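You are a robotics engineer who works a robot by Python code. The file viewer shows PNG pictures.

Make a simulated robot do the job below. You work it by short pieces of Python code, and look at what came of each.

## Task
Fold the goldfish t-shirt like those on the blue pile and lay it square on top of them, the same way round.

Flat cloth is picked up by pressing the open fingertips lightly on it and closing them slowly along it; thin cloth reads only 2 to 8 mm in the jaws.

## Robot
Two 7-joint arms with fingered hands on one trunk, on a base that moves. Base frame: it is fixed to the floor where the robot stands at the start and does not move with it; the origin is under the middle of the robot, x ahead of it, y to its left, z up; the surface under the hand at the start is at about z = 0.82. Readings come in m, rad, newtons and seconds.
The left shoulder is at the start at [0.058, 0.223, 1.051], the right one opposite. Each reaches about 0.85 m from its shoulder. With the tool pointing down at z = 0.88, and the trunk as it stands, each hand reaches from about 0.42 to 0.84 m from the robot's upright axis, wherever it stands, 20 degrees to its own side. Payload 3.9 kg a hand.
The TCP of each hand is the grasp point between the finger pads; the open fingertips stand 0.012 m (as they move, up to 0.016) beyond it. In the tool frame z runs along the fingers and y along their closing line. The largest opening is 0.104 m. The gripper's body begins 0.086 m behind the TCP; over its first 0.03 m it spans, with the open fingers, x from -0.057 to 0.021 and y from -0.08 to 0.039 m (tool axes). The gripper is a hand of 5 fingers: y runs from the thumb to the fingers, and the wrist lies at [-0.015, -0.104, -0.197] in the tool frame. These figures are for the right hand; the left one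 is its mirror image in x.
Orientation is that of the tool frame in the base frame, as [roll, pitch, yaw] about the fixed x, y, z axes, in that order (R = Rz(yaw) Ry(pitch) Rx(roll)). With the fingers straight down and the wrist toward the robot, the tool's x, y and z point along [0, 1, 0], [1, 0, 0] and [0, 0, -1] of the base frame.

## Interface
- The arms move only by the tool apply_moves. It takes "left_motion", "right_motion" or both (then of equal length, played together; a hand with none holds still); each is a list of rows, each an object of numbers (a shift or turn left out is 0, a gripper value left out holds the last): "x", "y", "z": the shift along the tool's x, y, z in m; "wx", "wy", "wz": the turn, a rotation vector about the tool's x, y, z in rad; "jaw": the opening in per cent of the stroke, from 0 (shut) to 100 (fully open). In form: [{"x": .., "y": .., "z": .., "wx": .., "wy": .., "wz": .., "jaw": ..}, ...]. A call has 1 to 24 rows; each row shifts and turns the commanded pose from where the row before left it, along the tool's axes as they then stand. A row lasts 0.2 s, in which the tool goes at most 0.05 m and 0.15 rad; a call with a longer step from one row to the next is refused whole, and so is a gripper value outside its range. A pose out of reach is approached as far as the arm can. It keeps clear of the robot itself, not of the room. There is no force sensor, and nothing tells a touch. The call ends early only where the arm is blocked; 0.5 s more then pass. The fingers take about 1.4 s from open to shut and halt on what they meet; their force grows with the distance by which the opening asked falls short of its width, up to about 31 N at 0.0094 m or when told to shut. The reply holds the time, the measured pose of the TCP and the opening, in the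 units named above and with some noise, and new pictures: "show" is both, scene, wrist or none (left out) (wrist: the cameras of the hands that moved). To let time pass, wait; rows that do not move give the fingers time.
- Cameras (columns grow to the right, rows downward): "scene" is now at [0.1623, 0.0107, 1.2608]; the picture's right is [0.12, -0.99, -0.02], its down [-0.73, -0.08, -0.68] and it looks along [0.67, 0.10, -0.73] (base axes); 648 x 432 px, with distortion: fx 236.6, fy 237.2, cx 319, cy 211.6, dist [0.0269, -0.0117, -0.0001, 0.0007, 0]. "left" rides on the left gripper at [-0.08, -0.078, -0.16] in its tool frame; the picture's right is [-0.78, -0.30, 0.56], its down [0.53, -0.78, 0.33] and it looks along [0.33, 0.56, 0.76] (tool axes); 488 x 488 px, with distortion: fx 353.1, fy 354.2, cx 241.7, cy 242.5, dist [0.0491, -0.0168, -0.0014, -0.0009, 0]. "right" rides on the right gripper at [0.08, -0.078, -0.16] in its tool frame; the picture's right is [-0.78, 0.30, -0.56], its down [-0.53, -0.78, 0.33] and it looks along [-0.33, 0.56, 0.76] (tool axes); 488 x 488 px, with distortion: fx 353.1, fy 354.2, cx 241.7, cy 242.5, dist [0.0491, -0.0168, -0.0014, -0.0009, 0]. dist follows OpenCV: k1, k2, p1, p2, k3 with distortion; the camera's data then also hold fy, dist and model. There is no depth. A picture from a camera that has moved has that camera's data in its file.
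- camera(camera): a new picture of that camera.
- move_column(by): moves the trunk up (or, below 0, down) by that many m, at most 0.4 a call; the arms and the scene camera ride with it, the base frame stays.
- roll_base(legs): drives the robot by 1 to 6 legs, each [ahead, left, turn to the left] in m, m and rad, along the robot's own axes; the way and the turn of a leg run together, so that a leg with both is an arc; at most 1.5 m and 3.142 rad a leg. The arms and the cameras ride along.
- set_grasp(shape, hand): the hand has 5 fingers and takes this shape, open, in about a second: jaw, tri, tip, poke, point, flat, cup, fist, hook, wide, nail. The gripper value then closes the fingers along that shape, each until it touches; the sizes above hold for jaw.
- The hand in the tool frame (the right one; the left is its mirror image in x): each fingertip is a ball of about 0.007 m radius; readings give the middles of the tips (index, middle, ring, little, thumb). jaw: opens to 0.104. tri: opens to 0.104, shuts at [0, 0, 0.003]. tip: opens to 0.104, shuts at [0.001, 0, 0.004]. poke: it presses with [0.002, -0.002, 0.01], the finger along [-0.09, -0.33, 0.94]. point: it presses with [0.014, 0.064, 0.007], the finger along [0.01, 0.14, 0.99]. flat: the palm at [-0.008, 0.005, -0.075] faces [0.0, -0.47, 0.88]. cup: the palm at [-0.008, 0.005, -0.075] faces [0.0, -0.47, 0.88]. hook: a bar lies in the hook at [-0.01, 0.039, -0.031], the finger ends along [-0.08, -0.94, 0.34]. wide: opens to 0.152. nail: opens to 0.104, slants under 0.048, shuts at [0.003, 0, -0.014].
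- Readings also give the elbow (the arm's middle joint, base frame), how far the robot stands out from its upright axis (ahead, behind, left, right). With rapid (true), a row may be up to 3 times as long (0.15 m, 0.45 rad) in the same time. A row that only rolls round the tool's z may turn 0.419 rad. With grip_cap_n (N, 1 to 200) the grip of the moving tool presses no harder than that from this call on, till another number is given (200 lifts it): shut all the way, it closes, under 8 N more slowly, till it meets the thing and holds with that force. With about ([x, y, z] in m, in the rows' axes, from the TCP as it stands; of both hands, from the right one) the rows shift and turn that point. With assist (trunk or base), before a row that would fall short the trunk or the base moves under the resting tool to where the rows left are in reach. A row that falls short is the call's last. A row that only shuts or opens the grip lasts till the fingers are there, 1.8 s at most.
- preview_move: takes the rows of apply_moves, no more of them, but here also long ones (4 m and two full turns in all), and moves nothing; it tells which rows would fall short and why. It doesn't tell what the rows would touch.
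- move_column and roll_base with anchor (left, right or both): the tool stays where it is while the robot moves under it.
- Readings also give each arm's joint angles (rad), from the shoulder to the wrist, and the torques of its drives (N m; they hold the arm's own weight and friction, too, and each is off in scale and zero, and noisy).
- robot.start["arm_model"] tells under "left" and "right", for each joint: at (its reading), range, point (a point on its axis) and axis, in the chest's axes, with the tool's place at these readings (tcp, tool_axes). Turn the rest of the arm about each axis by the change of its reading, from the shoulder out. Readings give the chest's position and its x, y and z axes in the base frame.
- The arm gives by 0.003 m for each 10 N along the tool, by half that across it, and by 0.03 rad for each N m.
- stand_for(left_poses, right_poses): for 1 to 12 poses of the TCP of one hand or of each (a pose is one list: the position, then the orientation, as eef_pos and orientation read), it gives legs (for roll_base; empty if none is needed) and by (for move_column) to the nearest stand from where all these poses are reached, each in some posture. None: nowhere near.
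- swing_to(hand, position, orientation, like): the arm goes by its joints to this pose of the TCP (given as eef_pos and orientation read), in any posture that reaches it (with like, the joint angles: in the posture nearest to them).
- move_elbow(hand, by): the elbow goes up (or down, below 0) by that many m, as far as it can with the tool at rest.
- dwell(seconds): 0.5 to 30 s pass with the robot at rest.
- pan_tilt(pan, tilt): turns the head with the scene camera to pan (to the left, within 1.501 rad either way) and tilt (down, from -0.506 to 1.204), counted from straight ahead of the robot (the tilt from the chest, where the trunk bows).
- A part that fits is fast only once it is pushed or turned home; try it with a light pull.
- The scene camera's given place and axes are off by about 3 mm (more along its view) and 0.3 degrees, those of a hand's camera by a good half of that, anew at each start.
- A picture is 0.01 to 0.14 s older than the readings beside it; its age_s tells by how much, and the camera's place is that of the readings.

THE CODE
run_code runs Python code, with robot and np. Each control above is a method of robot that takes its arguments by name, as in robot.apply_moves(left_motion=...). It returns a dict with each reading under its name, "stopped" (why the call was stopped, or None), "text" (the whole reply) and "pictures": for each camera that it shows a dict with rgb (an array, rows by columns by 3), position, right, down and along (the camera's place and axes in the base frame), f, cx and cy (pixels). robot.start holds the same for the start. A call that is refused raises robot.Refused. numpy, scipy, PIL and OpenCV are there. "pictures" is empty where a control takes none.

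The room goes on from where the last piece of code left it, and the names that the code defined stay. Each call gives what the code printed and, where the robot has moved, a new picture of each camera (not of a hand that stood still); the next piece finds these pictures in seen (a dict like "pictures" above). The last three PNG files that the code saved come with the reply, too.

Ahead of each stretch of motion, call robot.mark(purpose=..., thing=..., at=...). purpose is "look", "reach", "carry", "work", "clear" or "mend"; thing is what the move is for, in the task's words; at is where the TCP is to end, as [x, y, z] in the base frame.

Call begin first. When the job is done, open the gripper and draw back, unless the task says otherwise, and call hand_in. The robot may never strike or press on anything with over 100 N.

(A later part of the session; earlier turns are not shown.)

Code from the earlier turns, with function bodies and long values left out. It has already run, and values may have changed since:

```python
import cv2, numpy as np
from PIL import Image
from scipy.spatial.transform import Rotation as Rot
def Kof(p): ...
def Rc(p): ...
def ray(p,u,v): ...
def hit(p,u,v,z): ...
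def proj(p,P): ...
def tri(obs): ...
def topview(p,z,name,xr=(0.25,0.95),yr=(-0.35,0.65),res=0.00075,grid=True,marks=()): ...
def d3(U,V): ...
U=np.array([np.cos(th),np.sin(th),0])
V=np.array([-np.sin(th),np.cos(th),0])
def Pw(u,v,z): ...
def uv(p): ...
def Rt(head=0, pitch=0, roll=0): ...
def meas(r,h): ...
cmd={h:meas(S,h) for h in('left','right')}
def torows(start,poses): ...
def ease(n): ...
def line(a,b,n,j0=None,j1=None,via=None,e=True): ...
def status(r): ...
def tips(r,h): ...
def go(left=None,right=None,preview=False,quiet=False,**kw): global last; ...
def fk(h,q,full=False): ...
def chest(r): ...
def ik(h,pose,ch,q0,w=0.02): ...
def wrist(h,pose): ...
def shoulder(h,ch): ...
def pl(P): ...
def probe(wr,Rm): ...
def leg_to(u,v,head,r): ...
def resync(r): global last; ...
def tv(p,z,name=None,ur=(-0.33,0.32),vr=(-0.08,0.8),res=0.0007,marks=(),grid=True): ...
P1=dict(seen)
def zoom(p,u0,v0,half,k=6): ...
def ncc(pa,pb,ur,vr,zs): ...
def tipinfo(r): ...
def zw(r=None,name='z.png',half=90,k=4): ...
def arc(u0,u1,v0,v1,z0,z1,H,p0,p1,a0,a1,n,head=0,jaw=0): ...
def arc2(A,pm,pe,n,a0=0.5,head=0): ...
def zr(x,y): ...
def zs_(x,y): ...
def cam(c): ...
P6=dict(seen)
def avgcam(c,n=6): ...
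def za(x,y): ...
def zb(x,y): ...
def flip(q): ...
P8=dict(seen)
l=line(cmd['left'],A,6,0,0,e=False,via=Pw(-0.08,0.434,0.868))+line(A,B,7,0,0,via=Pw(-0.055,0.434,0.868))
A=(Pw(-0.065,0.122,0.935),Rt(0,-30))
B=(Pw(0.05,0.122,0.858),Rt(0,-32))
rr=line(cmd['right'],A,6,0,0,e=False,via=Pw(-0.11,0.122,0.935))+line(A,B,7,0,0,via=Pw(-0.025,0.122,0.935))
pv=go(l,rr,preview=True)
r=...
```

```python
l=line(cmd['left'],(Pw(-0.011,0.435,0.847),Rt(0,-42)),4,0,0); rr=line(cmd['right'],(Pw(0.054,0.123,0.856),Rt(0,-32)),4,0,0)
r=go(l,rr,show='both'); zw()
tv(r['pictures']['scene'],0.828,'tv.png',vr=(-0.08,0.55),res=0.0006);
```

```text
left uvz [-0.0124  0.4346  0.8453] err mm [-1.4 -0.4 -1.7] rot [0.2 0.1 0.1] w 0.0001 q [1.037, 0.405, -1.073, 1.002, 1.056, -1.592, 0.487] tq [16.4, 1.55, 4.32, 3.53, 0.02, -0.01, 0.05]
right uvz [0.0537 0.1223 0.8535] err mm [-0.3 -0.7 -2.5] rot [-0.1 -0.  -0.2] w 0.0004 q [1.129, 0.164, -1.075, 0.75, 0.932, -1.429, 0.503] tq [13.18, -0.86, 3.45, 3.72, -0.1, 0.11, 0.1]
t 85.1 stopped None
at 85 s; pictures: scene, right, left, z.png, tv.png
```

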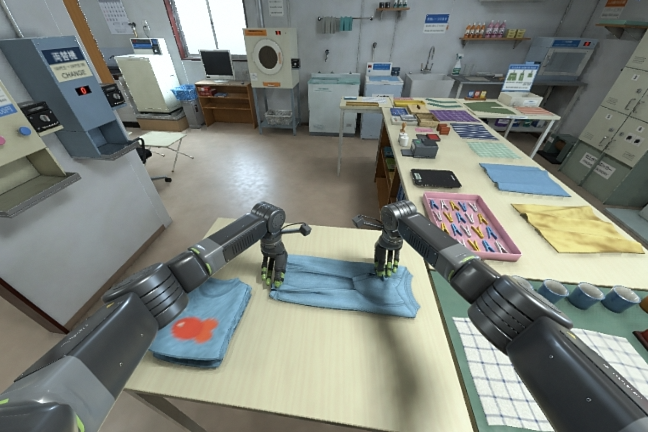

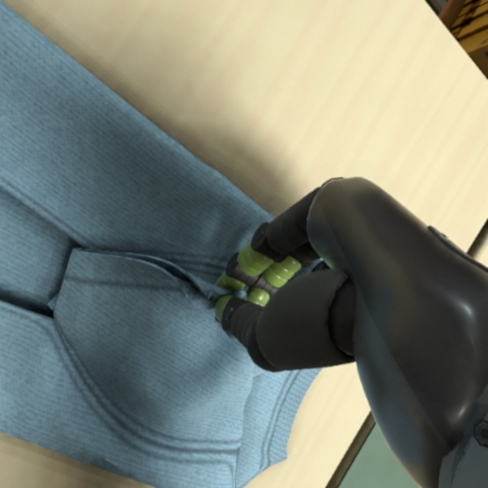

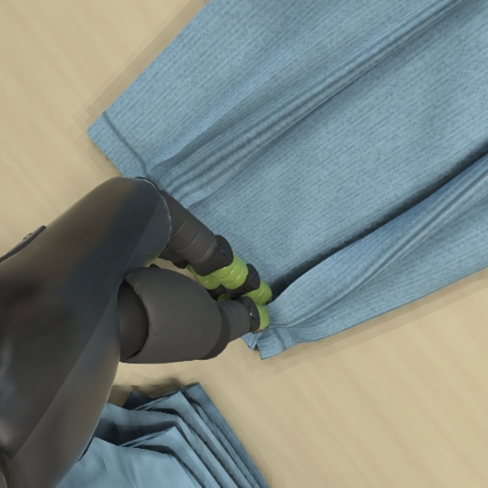

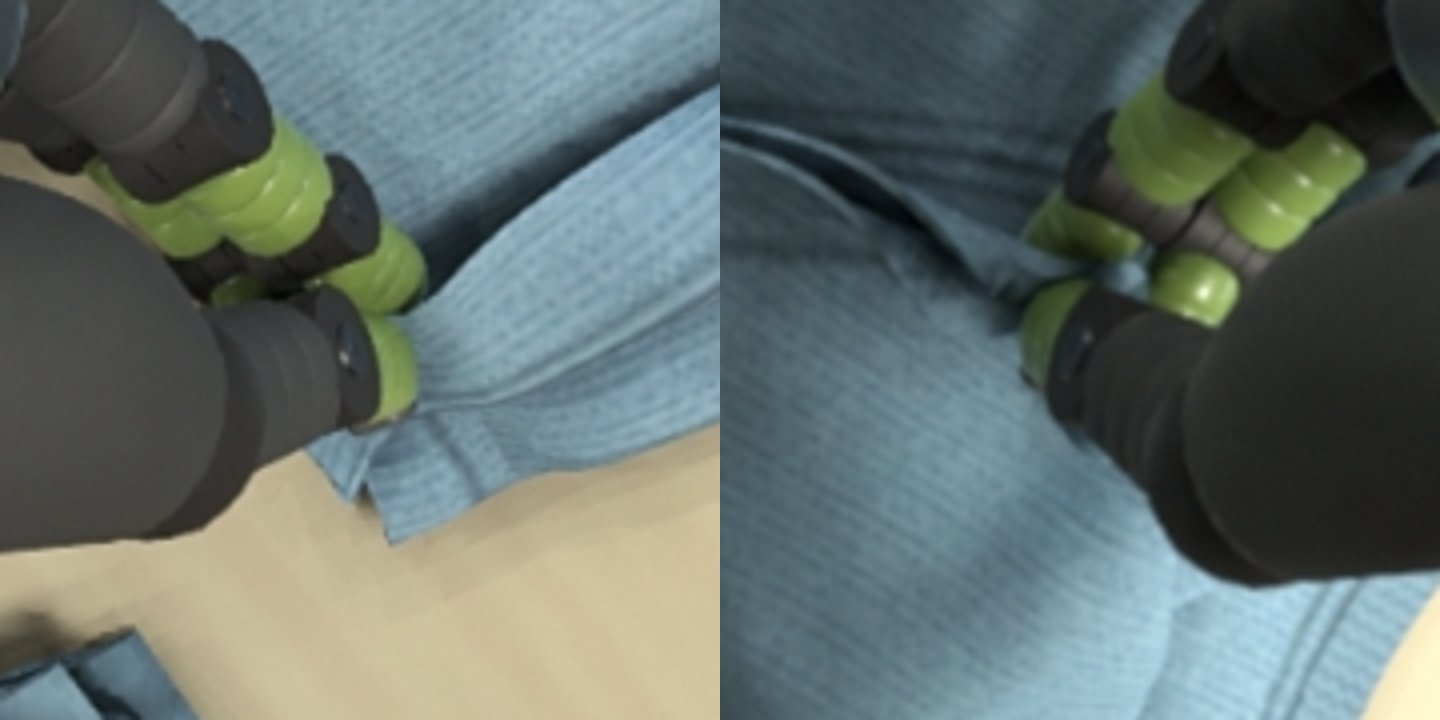

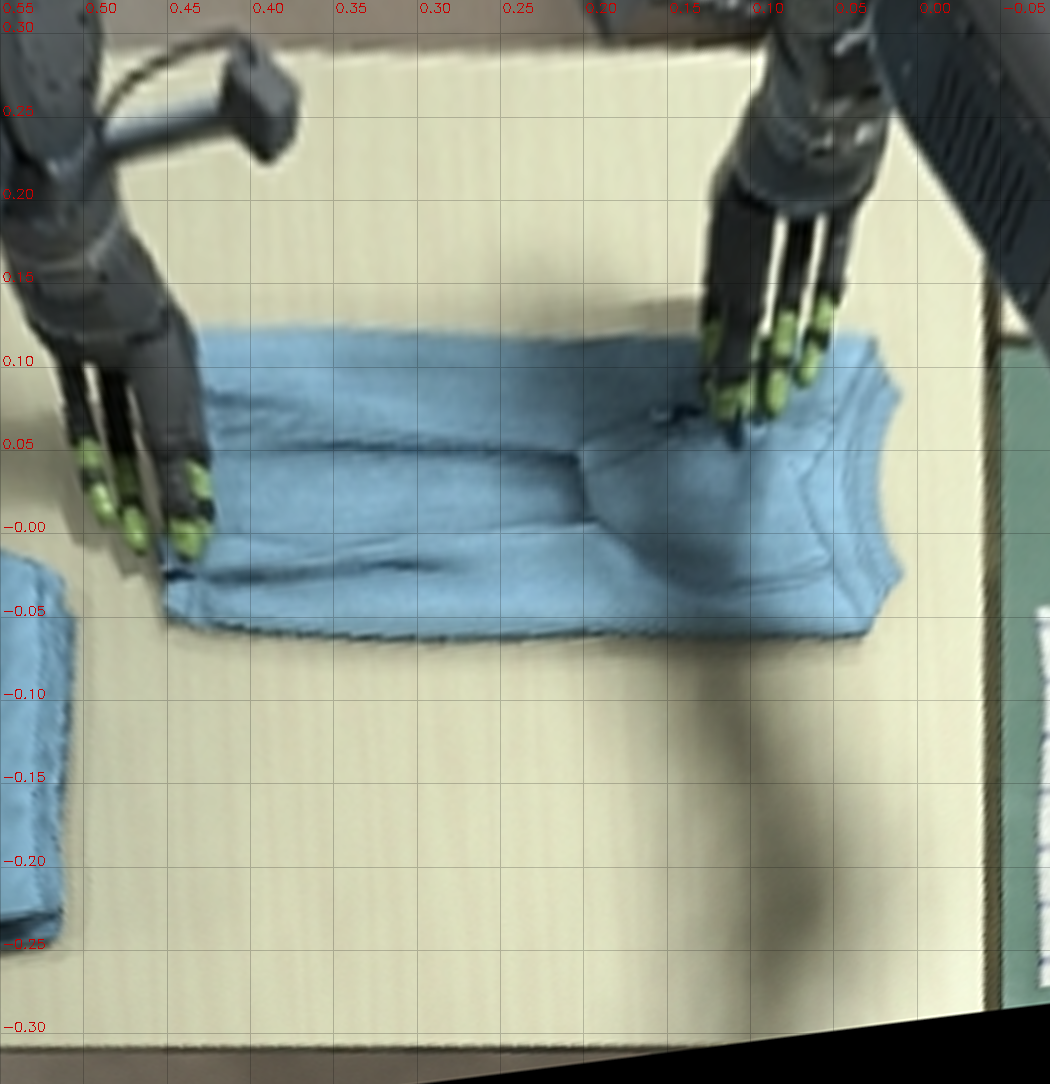

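```python
robot.mark(purpose='clear',thing='goldfish t-shirt, near side',at=[float(x) for x in Pw(0.08,0.123,0.91)])
l=line(cmd['left'],(Pw(-0.004,0.435,0.855),Rt(0,-36)),4,0,24); rr=line(cmd['right'],(Pw(0.061,0.123,0.864),Rt(0,-28)),4,0,24)
l+=line(l[-1],(Pw(0.03,0.44,0.905),Rt(0,-10)),6,24,38,via=Pw(0.022,0.436,0.862)); rr+=line(rr[-1],(Pw(0.075,0.135,0.925),Rt(0,-5)),6,24,38,via=Pw(0.08,0.124,0.875))
pv=go(l,rr,preview=True)
if 'every row' in pv['text']:
    r=go(l,rr,show='both')
    tv(r['pictures']['scene'],0.83,'tv.png',vr=(-0.08,0.55),res=0.0006)
    a=tv(r['pictures']['left'],0.831,None,(-0.1,0.15),(0.25,0.5),0.0004);b=tv(r['pictures']['right'],0.835,None,(-0.1,0.15),(0.0,0.25),0.0004)
    Image.fromarray(np.hstack([a[:620],b[:620]])).save('a.png')
```

```text
every row is in reach
left fingertips at the last pose, as now bent (base frame): [[0.604, 0.204, 0.898], [0.6, 0.218, 0.898], [0.593, 0.239, 0.903], [0.595, 0.254, 0.916], [0.593, 0.209, 0.901]]
right fingertips at the last pose, as now bent (base frame): [[0.697, -0.076, 0.919], [0.696, -0.093, 0.921], [0.693, -0.11, 0.925], [0.7, -0.125, 0.936], [0.686, -0.082, 0.924]]
left uvz [0.0289 0.4405 0.904 ] err mm [-1.1  0.5 -1. ] rot [-0.2  0.1 -0.1] w 0.0384 q [0.974, 0.653, -1.051, 1.552, 0.778, -1.325, 0.77] tq [14.41, 1.88, 5.71, 2.52, -0.35, 0.33, 0.09]
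right uvz [0.0739 0.1344 0.9258] err mm [-1.1 -0.6  0.8] rot [ 0.1  0.3 -0.2] w 0.039 q [1.087, 0.401, -1.129, 1.382, 0.661, -1.33, 0.88] tq [12.73, -0.8, 5.27, 3.02, -0.38, 0.5, 0.05]
t 88.0 stopped None
at 88 s; pictures: scene, right, left, tv.png, a.png
```

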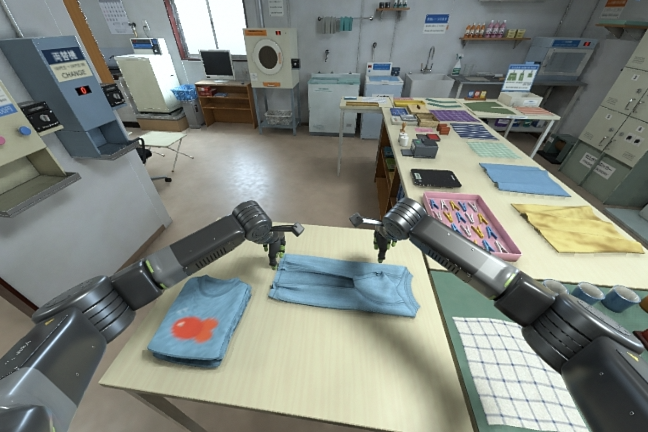

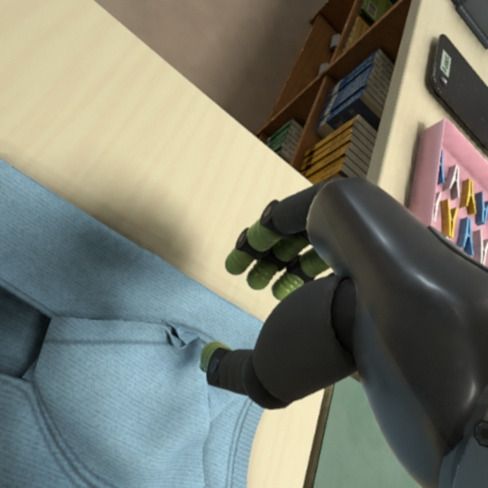

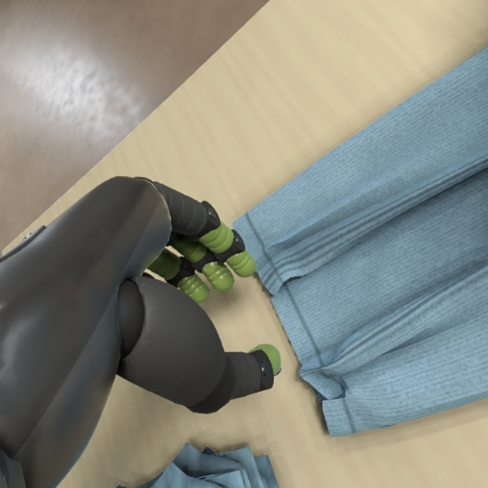

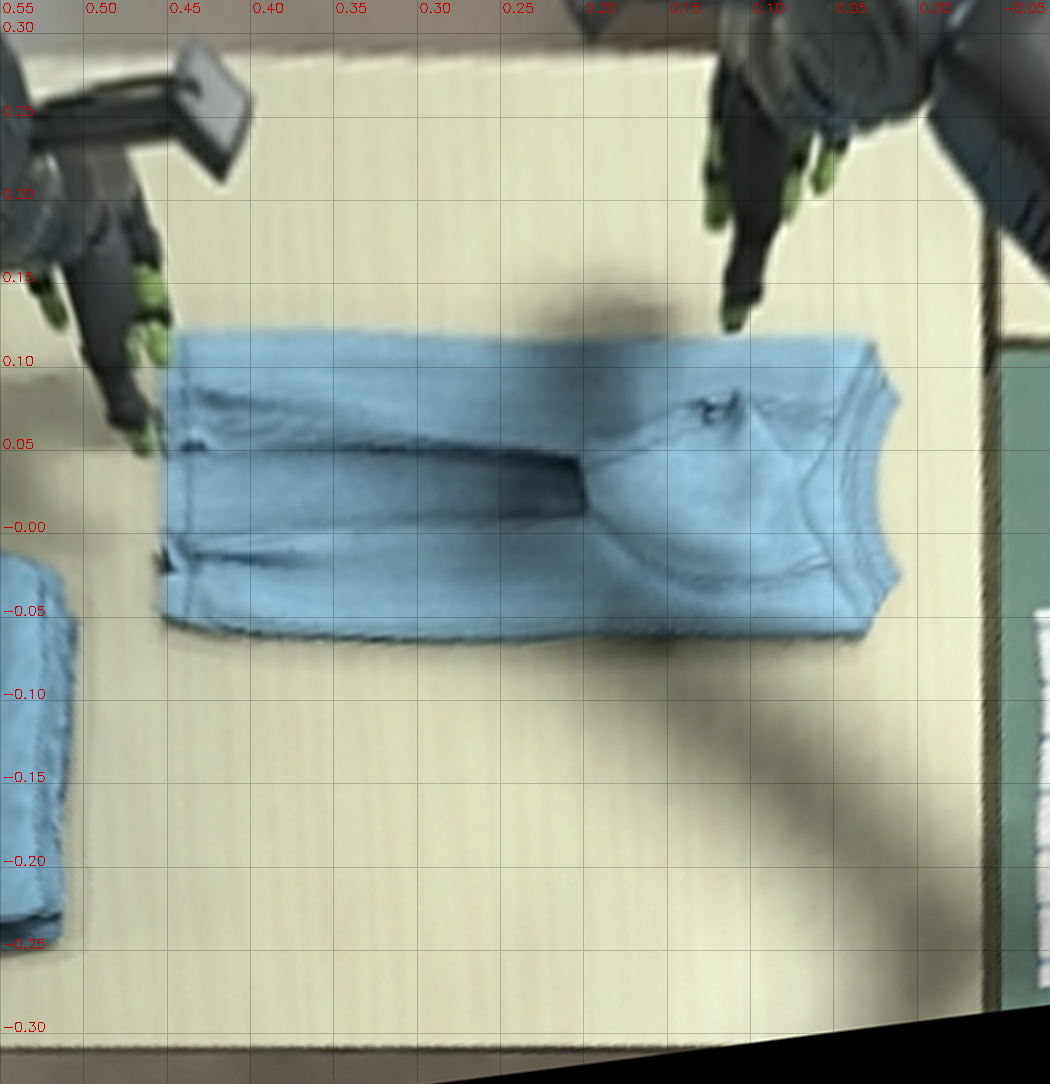

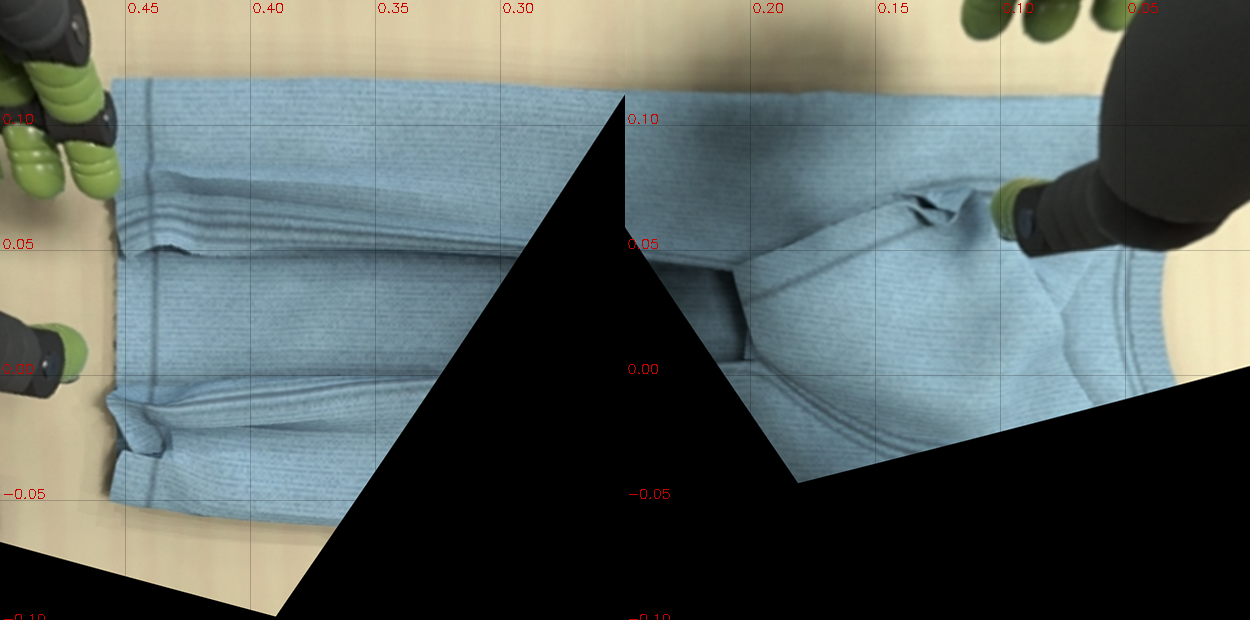

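```python
P9=dict(seen)
pl_=avgcam('left')
Image.fromarray(pl_['rgb'][420:488,100:300]).resize((1400,476),Image.BICUBIC).save('a.png')
Image.fromarray(np.hstack([np.array(Image.fromarray(P6['left']['rgb'][350:488,170:370]).resize((900,621),Image.BICUBIC)),np.array(Image.fromarray(P8['left']['rgb'][400:488,50:177]).resize((900,621),Image.BICUBIC))])).save('b.png')
Image.fromarray(P1['scene']['rgb'][195:335,70:240]).resize((1190,980),Image.BICUBIC).save('c.png')
```

```text
at 88 s; pictures: a.png, b.png, c.png
```

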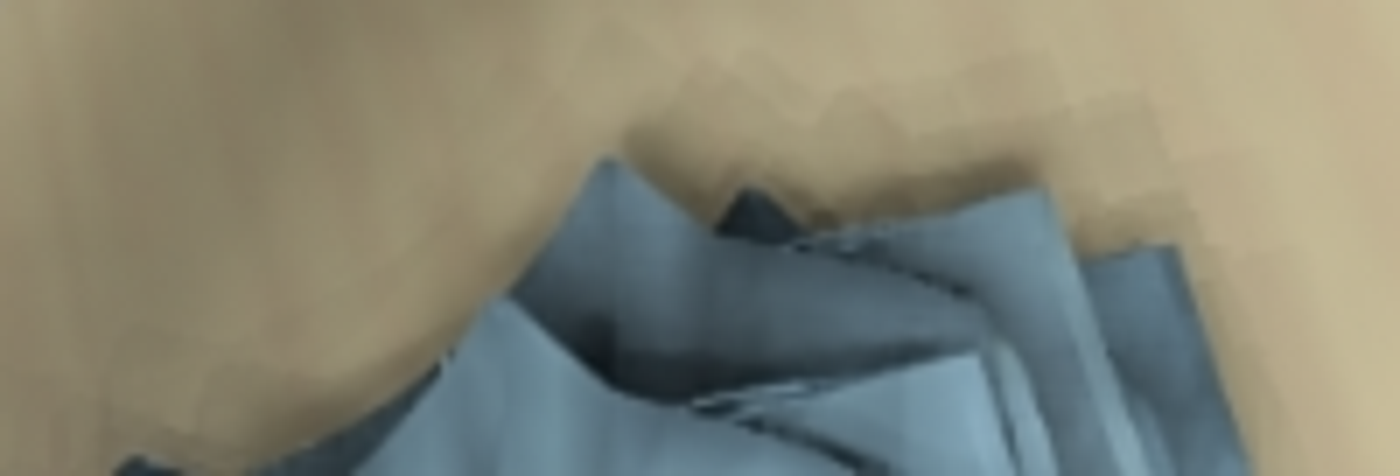

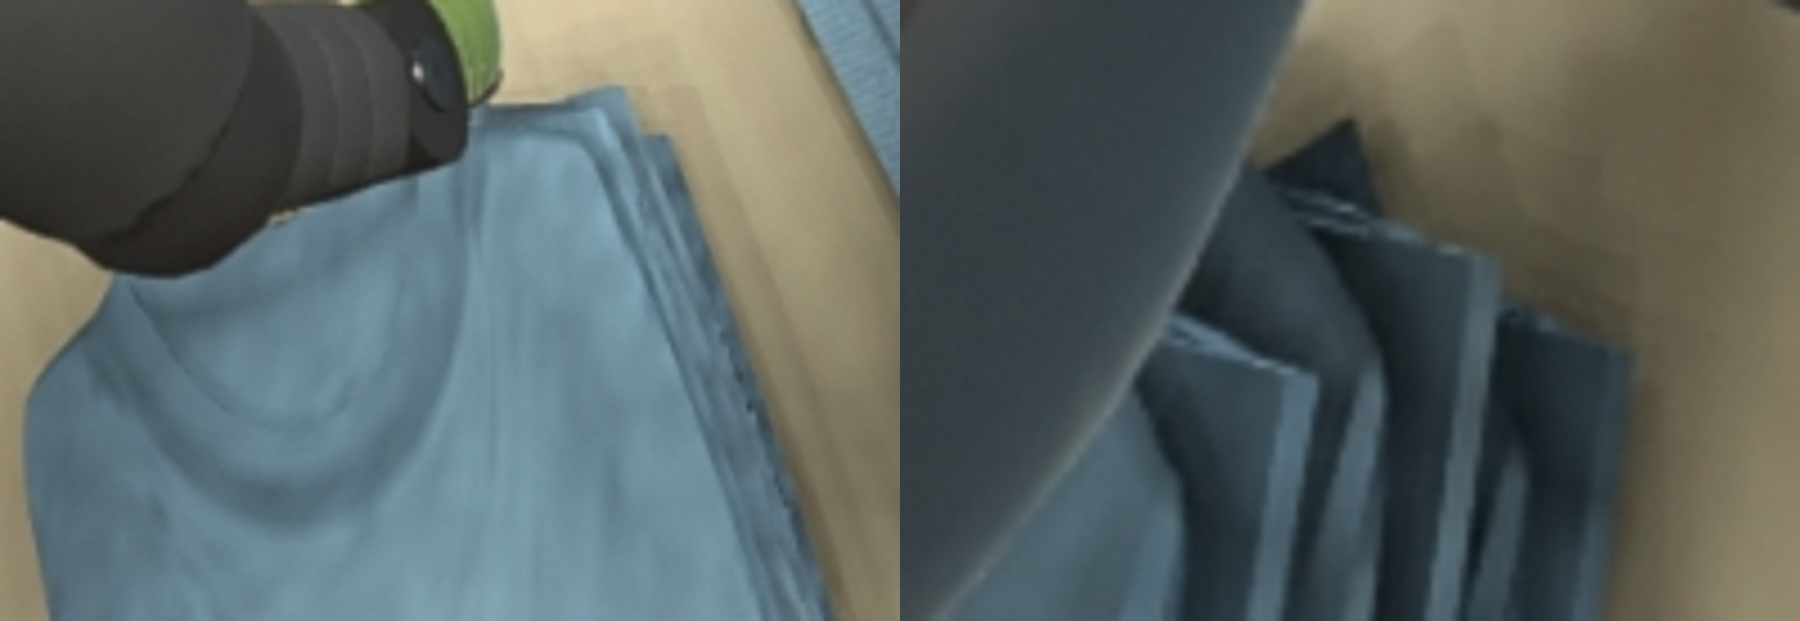

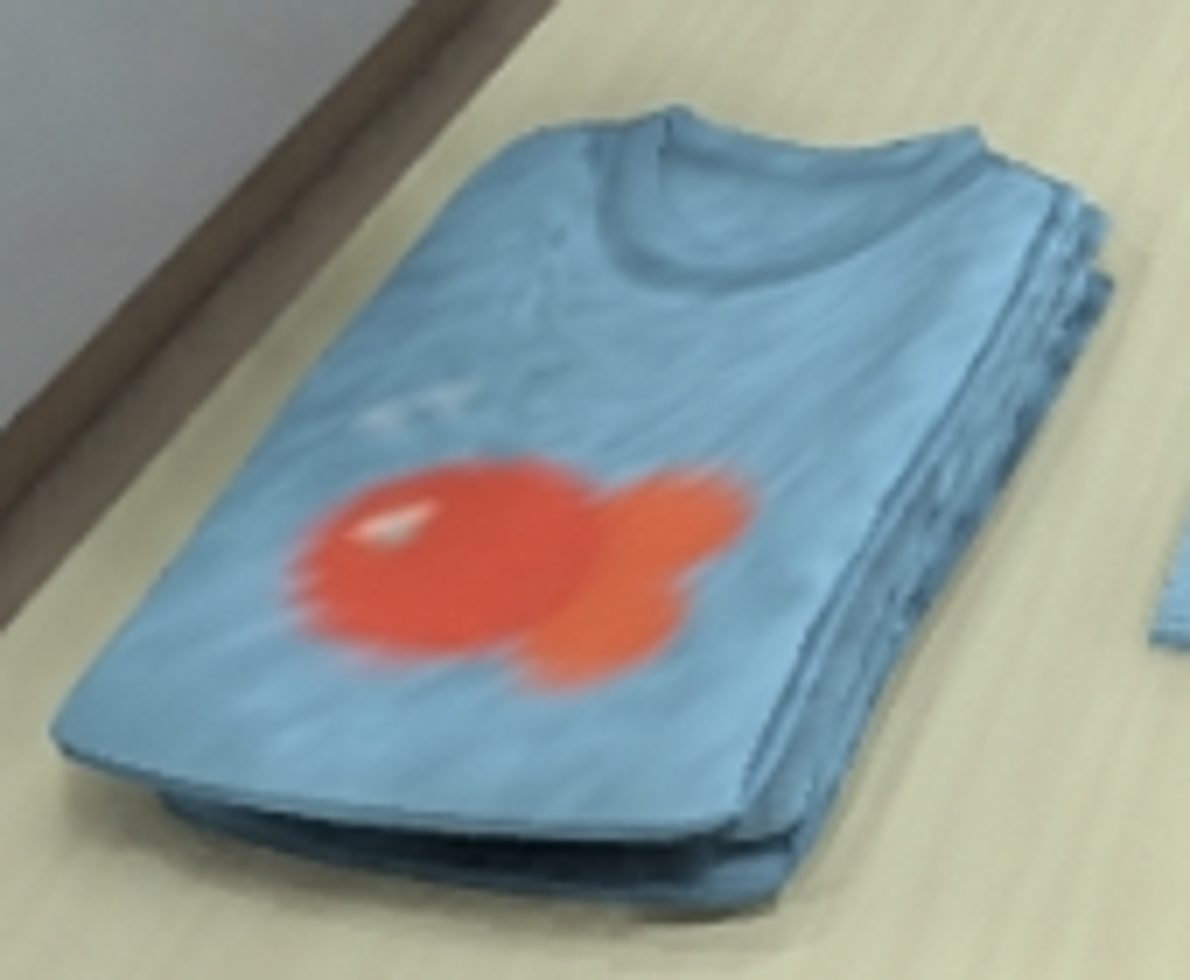

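```python
ch0=(np.array([0.1096,-0.0648,1.0567]),np.array([[0.9747,0.1479,-0.1678],[-0.15,0.9887,-0.0001],[0.1659,0.0253,0.9858]]).T)
def Ru(a): return Rot.from_rotvec(U*np.radians(a)).as_matrix()   # a>0: the hand's top leans toward -v
def Rv(a): return Rot.from_rotvec(V*np.radians(a)).as_matrix()   # a>0: the hand's top leans toward +u
def segd(a,b,c,d):
    t=np.linspace(0,1,25)[:,None]; A=a+(b-a)*t; B=c+(d-c)*t
    return np.min(np.linalg.norm(A[:,None]-B[None],axis=2))
def caps(h,P):
    s=1 if h=='right' else -1
    T=lambda x,y,z:P[0]+P[1]@np.array([s*x,y,z])
    return [('fing',T(-0.018,0.02,-0.01),T(-0.018,0.02,-0.085),0.032),('thumb',T(0,-0.02,0),T(0,-0.045,-0.08),0.018),('palm',T(-0.018,0.0,-0.10),T(-0.015,-0.07,-0.16),0.042),('wrist',T(-0.015,-0.104,-0.197),T(-0.015,-0.104,-0.197),0.055),('cam',T(0.087,-0.085,-0.17),T(0.087,-0.085,-0.17),0.028)]
def gap(PL,PR):
    return min((round(segd(a[1],a[2],b[1],b[2])-a[3]-b[3],3),a[0],b[0]) for a in caps('left',PL) for b in caps('right',PR))
for hL,hR in ((-45,60),(-45,75),(-20,75),(0,80),(-70,70),(-90,75)):
    qL=np.array([1.6,0.64,-1.3,1.45,1.0,-1.28,0.8]); qR=np.array([1.6,0.4,-1.3,1.0,1.5,-1.0,-0.3])
    print('hL,hR',hL,hR,'gap',gap((Pw(-0.03,0.435,0.832),Rt(hL)),(Pw(0.09,0.435,0.832),Rt(hR))))
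    for v,z,a in ((0.435,0.832,0),(0.24,0.99,25),(0.05,0.86,40)):
        PL=(Pw(-0.03,v,z),Ru(a)@Rt(hL)); PR=(Pw(0.09,v,z),Ru(a)@Rt(hR))
        qL,e1,_,eL=ik('left',PL,ch0,qL); qR,e2,_,eR=ik('right',PR,ch0,qR)
        print('  ',v,np.round(qL,1),round(e1,3),round(np.linalg.norm(wrist('left',PL)-shoulder('left',ch0)),3),'|',np.round(qR,1),round(e2,3),round(np.linalg.norm(wrist('right',PR)-shoulder('right',ch0)),3))
```

```text
hL,hR -45 60 gap (np.float64(0.007), 'palm', 'cam')
   0.435 [ 1.4  1.1 -1.3  2.   1.4 -1.   0.1] 0.0 0.369 | [ 1.6 -0.2 -1.4  0.8  1.4 -1.  -0.1] 0.0 0.601
   0.24 [ 2.   0.2 -1.4  1.7  1.4 -1.7  0.5] 0.0 0.457 | [ 1.6  0.5 -1.   1.4  1.7 -1.  -0.2] 0.0 0.516
   0.05 [ 1.8 -0.4 -1.6  1.   1.1 -1.6  0.5] 0.015 0.598 | [ 1.1  0.7 -0.6  1.2  2.1 -1.2 -0.9] 0.0 0.544
hL,hR -45 75 gap (np.float64(0.03), 'palm', 'cam')
   0.435 [ 1.4  1.1 -1.3  2.   1.4 -1.   0.1] 0.0 0.369 | [ 1.6 -0.3 -1.3  0.5  1.6 -1.1 -0.6] 0.0 0.62
   0.24 [ 2.   0.2 -1.4  1.7  1.4 -1.7  0.5] 0.0 0.457 | [ 1.5  0.4 -0.9  1.2  1.8 -1.2 -0.6] 0.0 0.541
   0.05 [ 1.8 -0.4 -1.6  1.   1.1 -1.6  0.5] 0.015 0.598 | [ 1.1  0.6 -0.6  1.   2.2 -1.4 -1.2] 0.0 0.571
hL,hR -20 75 gap (np.float64(0.032), 'palm', 'cam')
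   0.435 [ 1.5  1.1 -1.3  2.1  1.  -1.2  0.8] 0.0 0.336 | [ 1.6 -0.3 -1.3  0.5  1.6 -1.1 -0.6] 0.0 0.62
   0.24 [ 2.   0.2 -1.4  1.7  1.2 -1.9  0.9] 0.0 0.446 | [ 1.5  0.4 -0.9  1.2  1.8 -1.2 -0.6] 0.0 0.541
   0.05 [ 1.7 -0.4 -1.6  1.1  0.9 -1.8  0.9] 0.025 0.602 | [ 1.1  0.6 -0.6  1.   2.2 -1.4 -1.2] 0.0 0.571
hL,hR 0 80 gap (np.float64(0.038), 'palm', 'cam')
   0.435 [ 1.5  1.  -1.3  2.2  0.9 -1.4  1.2] 0.0 0.324 | [ 1.6 -0.4 -1.2  0.4  1.6 -1.1 -0.8] 0.0 0.628
   0.24 [ 2.   0.1 -1.5  1.7  1.2 -2.   1.3] 0.0 0.453 | [ 1.5  0.4 -0.9  1.2  1.9 -1.2 -0.7] 0.0 0.55
   0.05 [ 1.7 -0.4 -1.6  1.2  0.8 -1.9  1.2] 0.038 0.619 | [ 1.2  0.6 -0.6  0.9  2.2 -1.4 -1.3] 0.0 0.58
hL,hR -70 70 gap (np.float64(0.02), 'palm', 'cam')
   0.435 [ 1.3  1.  -1.1  1.8  1.7 -1.2 -0.5] 0.0 0.413 | [ 1.6 -0.3 -1.3  0.6  1.5 -1.  -0.4] 0.0 0.613
   0.24 [ 1.9  0.2 -1.3  1.5  1.6 -1.7  0. ] 0.0 0.486 | [ 1.5  0.4 -1.   1.3  1.8 -1.1 -0.5] 0.0 0.532
   0.05 [ 1.8 -0.4 -1.6  0.9  1.4 -1.5 -0. ] 0.014 0.614 | [ 1.1  0.7 -0.6  1.1  2.2 -1.3 -1.1] 0.0 0.562
hL,hR -90 75 gap (np.float64(0.022), 'palm', 'cam')
   0.435 [ 1.3  0.9 -1.   1.7  1.8 -1.4 -0.9] 0.0 0.45 | [ 1.6 -0.3 -1.3  0.5  1.6 -1.1 -0.6] 0.0 0.62
   0.24 [ 1.8  0.2 -1.2  1.4  1.7 -1.8 -0.3] 0.0 0.516 | [ 1.5  0.4 -0.9  1.2  1.8 -1.2 -0.6] 0.0 0.541
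   0.05 [ 1.8 -0.4 -1.6  0.8  1.6 -1.5 -0.4] 0.02 0.638 | [ 1.1  0.6 -0.6  1.   2.2 -1.4 -1.2] 0.0 0.571
at 88 s; pictures: none, as the robot has not moved
```

```python
robot.mark(purpose='reach',thing='goldfish t-shirt, hem corners',at=[float(x) for x in Pw(0.088,0.44,0.834)])
r=robot.move_column(by=-0.23,anchor='both'); print(r['text']); status(r); resync(r)
ch=chest(r); print([np.round(uv(shoulder(h,ch)),3) for h in('left','right')])
HL=(Pw(-0.035,0.44,0.875),Rt(-80,5)); HR=(Pw(0.088,0.44,0.875),Rt(78,-4))
l=line(cmd['left'],HL,14,38,38); rr=line(cmd['right'],HR,14,38,38,via=Pw(0.09,0.34,0.93))
print(min(gap(a,b) for a,b in zip(l,rr)))
Lp=[(Pw(-0.035,0.44,0.833),Rt(-80,5),38),(Pw(-0.035,0.24,0.98),Ru(15)@Rt(-80),0),(Pw(-0.035,0.05,0.86),Ru(20)@Rt(-80),0)]
Rp=[(Pw(0.088,0.44,0.833),Rt(78,-4),38),(Pw(0.088,0.24,0.98),Ru(35)@Rt(78),0),(Pw(0.088,0.05,0.86),Ru(45)@Rt(78),0)]
go(l+Lp,rr+Rp,preview=True)
```

```text
time_s: 92.0
left_eef_pos: [0.5967, 0.2106, 0.9032]
left_orientation: [-2.965, 0.004, 1.716]
left_grip_width: 0.0386
left_shape: jaw
left_fingertips: [[-0.0061, 0.0266, 0.0043], [0.0104, 0.0273, 0.0043], [0.0274, 0.0264, 0.0008], [0.0435, 0.0293, -0.0122], [0.0008, -0.0275, 0.0036]]
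left_joint angles: [1.557, 0.689, -0.801, 1.847, 1.087, -1.92, 0.85]
left_joint torques: [12.85, 1.75, 5.01, 1.33, -0.45, 0.47, 0.09]
left_elbow: [0.3594, 0.3974, 0.943]
right_eef_pos: [0.6877, -0.0832, 0.9267]
right_orientation: [-3.05, -0.004, 1.716]
right_grip_width: 0.039
right_shape: jaw
right_fingertips: [[0.0058, 0.0277, 0.0039], [-0.0115, 0.0267, 0.0038], [-0.0279, 0.0264, -0.0001], [-0.0432, 0.0292, -0.0116], [-0.0007, -0.0271, 0.0041]]
right_joint angles: [1.66, 0.408, -0.887, 1.662, 0.915, -1.904, 0.915]
right_joint torques: [11.91, -0.27, 4.75, 1.62, -0.47, 0.46, 0.12]
right_elbow: [0.5179, -0.3454, 0.9596]
trunk travel left (down, up): [-0.125, 0.266]
robot x, y, heading: [0.0898, -0.07, 0.152]
stands out: [0.655, 0.438, 0.5, 0.416]
chest position: [0.1327, -0.0623, 1.0038]
chest axes: [[0.9581, 0.145, -0.247], [-0.1497, 0.9887, -0.0003], [0.2442, 0.0373, 0.969]]
head pan, tilt: [0.124, 0.654]
left uvz [0.0279 0.4393 0.9032] err mm [-2.1 -0.7 -1.8] rot [-0.2  0.1 -0.2] w 0.0386 q [1.557, 0.689, -0.801, 1.847, 1.087, -1.92, 0.85] tq [12.85, 1.75, 5.01, 1.33, -0.45, 0.47, 0.09]
right uvz [0.0745 0.1353 0.9267] err mm [-0.5  0.3  1.7] rot [ 0.2  0.3 -0.2] w 0.039 q [1.66, 0.408, -0.887, 1.662, 0.915, -1.904, 0.915] tq [11.91, -0.27, 4.75, 1.62, -0.47, 0.46, 0.12]
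t 92.0 stopped None
[array([-0.435,  0.461,  0.994]), array([-0.434,  0.015,  0.994])]
(np.float64(0.03), 'palm', 'cam')
every row is in reach
left fingertips at the last pose, as now bent (base frame): [[0.595, -0.208, 0.846], [0.611, -0.203, 0.847], [0.628, -0.198, 0.85], [0.643, -0.2, 0.863], [0.585, -0.157, 0.866]]
right fingertips at the last pose, as now bent (base frame): [[0.711, -0.145, 0.877], [0.728, -0.145, 0.874], [0.745, -0.147, 0.875], [0.762, -0.154, 0.883], [0.713, -0.184, 0.839]]
at 92 s; pictures: scene
```

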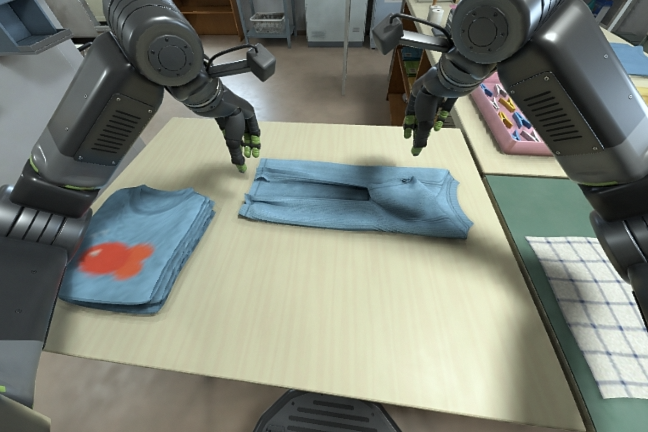

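```python
r=robot.move_elbow(hand='left',by=0.10); last=r; print(r['left_elbow'],r['left_joint angles'])
pv=go(l+Lp,rr+Rp,preview=True)
if 'every row' in pv['text']:
    r=go(l,rr,show='both'); print(np.round(uv(r['left_elbow']),3),np.round(uv(r['right_elbow']),3))
    a=tv(r['pictures']['left'],0.83,None,(-0.1,0.15),(0.3,0.55),0.0004,marks=tips(r,'left'));b=tv(r['pictures']['right'],0.83,None,(-0.1,0.15),(0.3,0.55),0.0004,marks=tips(r,'right'))
    Image.fromarray(np.hstack([a[:620],b[:620]])).save('a.png')
```

```text
[0.3268, 0.4286, 1.0386] [2.002, 0.848, -1.4, 1.848, 1.375, -1.574, 0.979]
every row is in reach
left fingertips at the last pose, as now bent (base frame): [[0.595, -0.208, 0.846], [0.611, -0.203, 0.847], [0.628, -0.198, 0.85], [0.643, -0.2, 0.863], [0.585, -0.157, 0.866]]
right fingertips at the last pose, as now bent (base frame): [[0.711, -0.145, 0.877], [0.728, -0.145, 0.874], [0.745, -0.147, 0.875], [0.762, -0.154, 0.883], [0.713, -0.184, 0.839]]
left uvz [-0.0332  0.4403  0.8754] err mm [1.8 0.3 0.4] rot [ 0.2  0.  -0.1] w 0.0386 q [1.716, 1.094, -1.197, 1.854, 2.032, -1.26, -0.654] tq [11.38, 1.03, 6.45, 0.18, 0.51, 0.58, 0.1]
right uvz [0.0887 0.4405 0.873 ] err mm [ 0.7  0.5 -2. ] rot [-0.4 -0.3  0.4] w 0.0394 q [1.915, -0.319, -1.306, 0.529, 1.691, -1.262, -0.539] tq [12.7, -0.05, 3.67, 1.33, 0.29, 0.64, 0.12]
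t 97.2 stopped None
[-0.268  0.743  0.983] [-0.131  0.138  1.023]
at 97 s; pictures: scene, right, left, a.png
```

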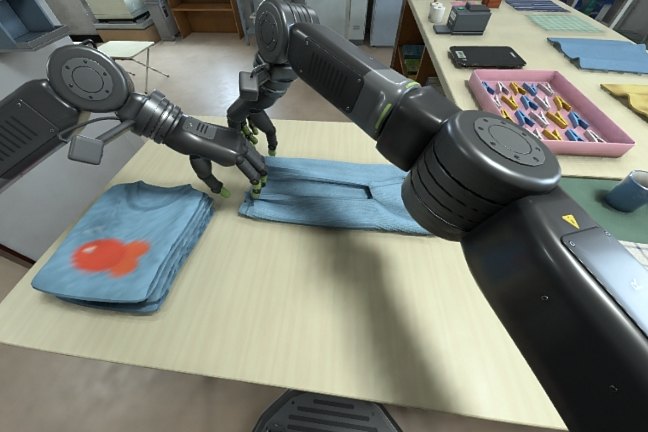

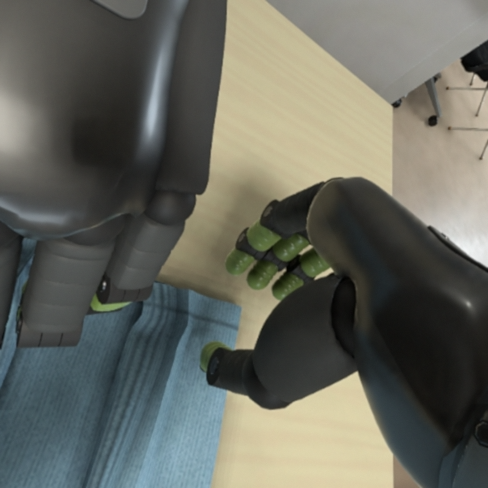

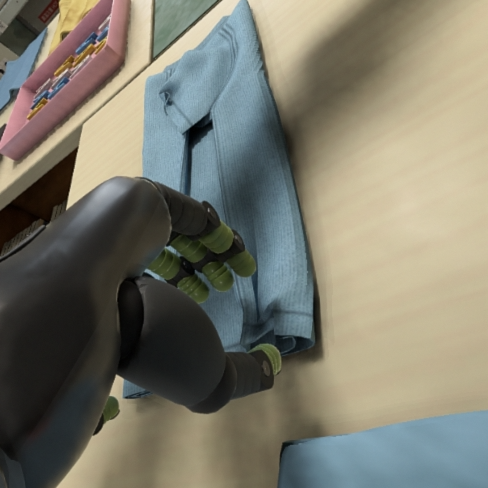

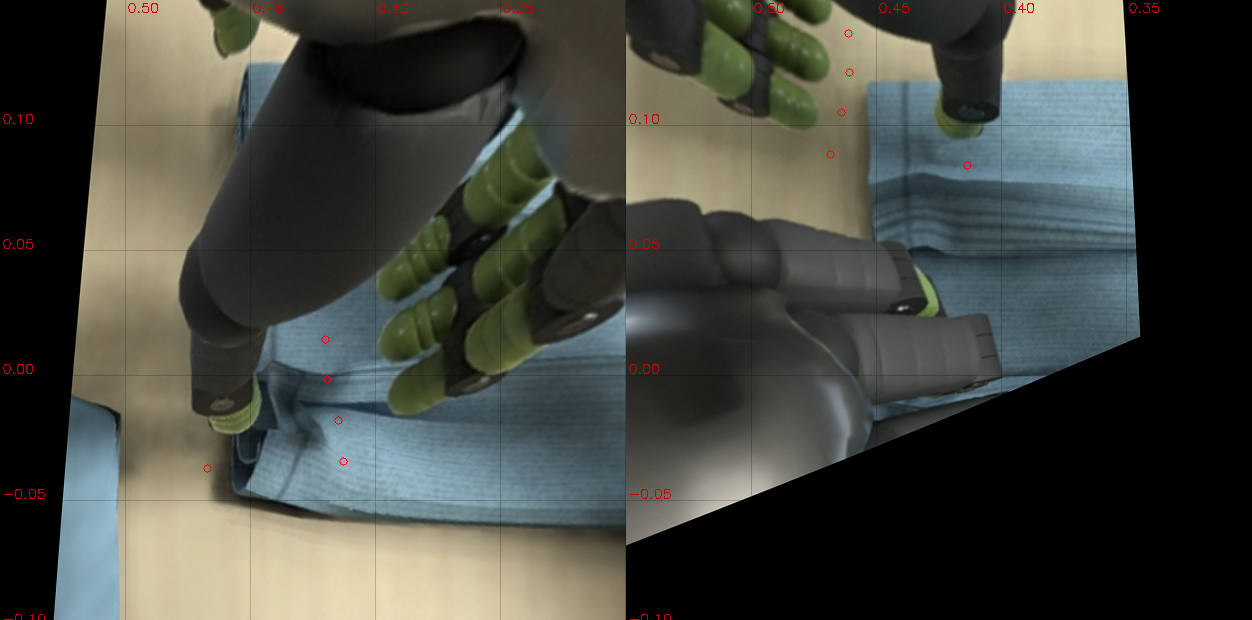

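```python
GL=(Pw(-0.031,0.44,0.832),Rt(-80,5)); GR=(Pw(0.09,0.437,0.834),Rt(78,-4))
l=line(cmd['left'],GL,5,38,38); rr=line(cmd['right'],GR,5,38,38)
pv=go(l,rr,preview=True)
if 'every row' in pv['text']:
    r=go(l,rr); tipinfo(r); print(np.round(uv(r['left_elbow']),3),np.round(uv(r['right_elbow']),3))
```

```text
every row is in reach
left fingertips at the last pose, as now bent (base frame): [[0.542, 0.175, 0.831], [0.558, 0.181, 0.831], [0.574, 0.186, 0.834], [0.589, 0.19, 0.847], [0.531, 0.23, 0.827]]
right fingertips at the last pose, as now bent (base frame): [[0.654, 0.243, 0.827], [0.671, 0.242, 0.827], [0.688, 0.242, 0.831], [0.703, 0.244, 0.843], [0.658, 0.189, 0.832]]
left uvz [-0.0298  0.4393  0.8339] err mm [ 1.2 -0.7  1.9] rot [ 0.3 -0.2 -0.1] w 0.039 q [1.625, 1.1, -1.223, 1.857, 1.984, -1.183, -0.709] tq [10.12, 1.21, 5.42, 0.36, 0.29, 0.23, 0.07]
right uvz [0.0897 0.435  0.8335] err mm [-0.3 -2.  -0.5] rot [-0.3 -0.3  0.3] w 0.0395 q [1.854, -0.276, -1.4, 0.602, 1.73, -1.18, -0.531] tq [11.9, -1.02, 3.68, 0.72, 0.17, 0.37, 0.02]
t 98.6 stopped None
left [[-0.0311, 0.4118, 0.8318], [-0.0148, 0.414, 0.8319], [0.0017, 0.4181, 0.8354], [-0.0337, 0.4662, 0.828]] tool z [0.0043, 0.0043, 0.0008, -0.0122, 0.0036]
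right [[0.0896, 0.463, 0.8275], [0.1063, 0.4585, 0.8278], [0.1224, 0.4552, 0.8318], [0.0848, 0.4081, 0.8314]] tool z [0.0039, 0.0038, -0.0001, -0.0116, 0.0041]
[-0.27   0.741  0.97 ] [-0.124  0.125  1.008]
at 99 s; pictures: scene, right, left
```

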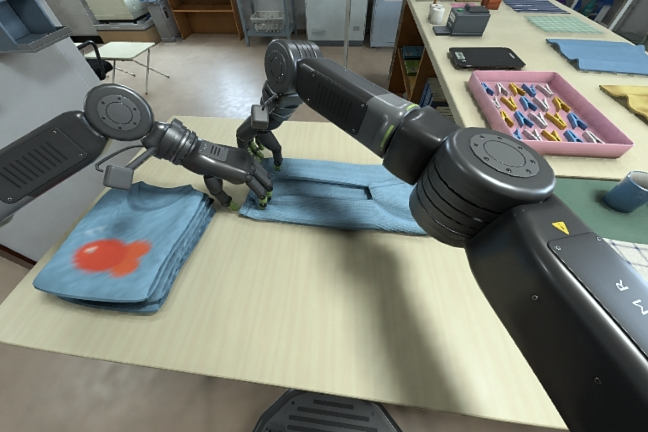

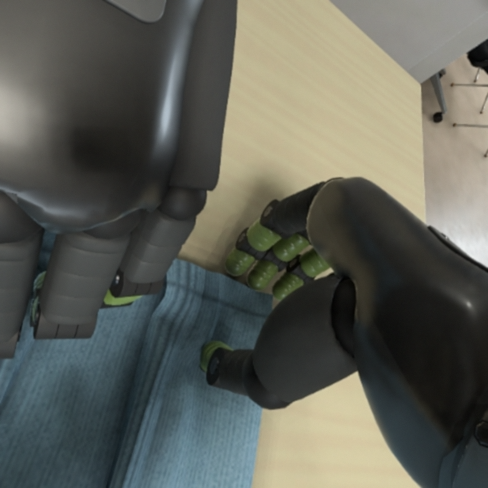

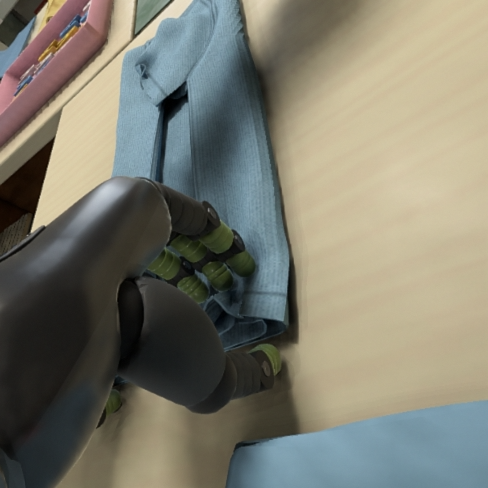

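```python
robot.mark(purpose='work',thing='goldfish t-shirt, pinch the hem corners',at=[float(x) for x in Pw(0.088,0.428,0.832)])
l=line(cmd['left'],(Pw(-0.03,0.432,0.831),Rt(-80,5)),8,38,0,e=False); rr=line(cmd['right'],(Pw(0.088,0.428,0.832),Rt(78,-2)),8,38,0,e=False)
l.append(l[-1]); rr.append(rr[-1])
r=go(l,rr,show='both'); tipinfo(r); zw()
tv(r['pictures']['scene'],0.83,'tv.png',vr=(-0.08,0.55),res=0.0006);
```

```text
left uvz [-0.0279  0.4324  0.8344] err mm [2.1 0.4 3.4] rot [ 0.  -0.4 -0.1] w 0.0077 q [1.628, 1.082, -1.222, 1.861, 1.974, -1.175, -0.689] tq [8.74, 0.95, 3.99, 0.69, 0.48, -0.31, 0.09]
right uvz [0.0878 0.426  0.8343] err mm [-0.2 -2.   2.3] rot [-0.3 -0.   0.4] w 0.0051 q [1.859, -0.197, -1.443, 0.726, 1.777, -1.129, -0.492] tq [11.54, 0.77, 3.12, 0.04, -0.35, 0.36, 0.0]
t 101.0 stopped None
left [[-0.0359, 0.4174, 0.8312], [-0.0152, 0.4236, 0.8333], [0.0013, 0.4297, 0.8331], [-0.034, 0.4319, 0.8359]] tool z [0.0043, 0.0021, 0.0021, -0.0121, -0.0016]
right [[0.0817, 0.4392, 0.8298], [0.1021, 0.435, 0.8304], [0.1163, 0.4256, 0.8341], [0.0895, 0.4306, 0.8369]] tool z [0.004, 0.0034, 0.0, -0.0126, -0.0028]
at 101 s; pictures: scene, right, left, z.png, tv.png
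```

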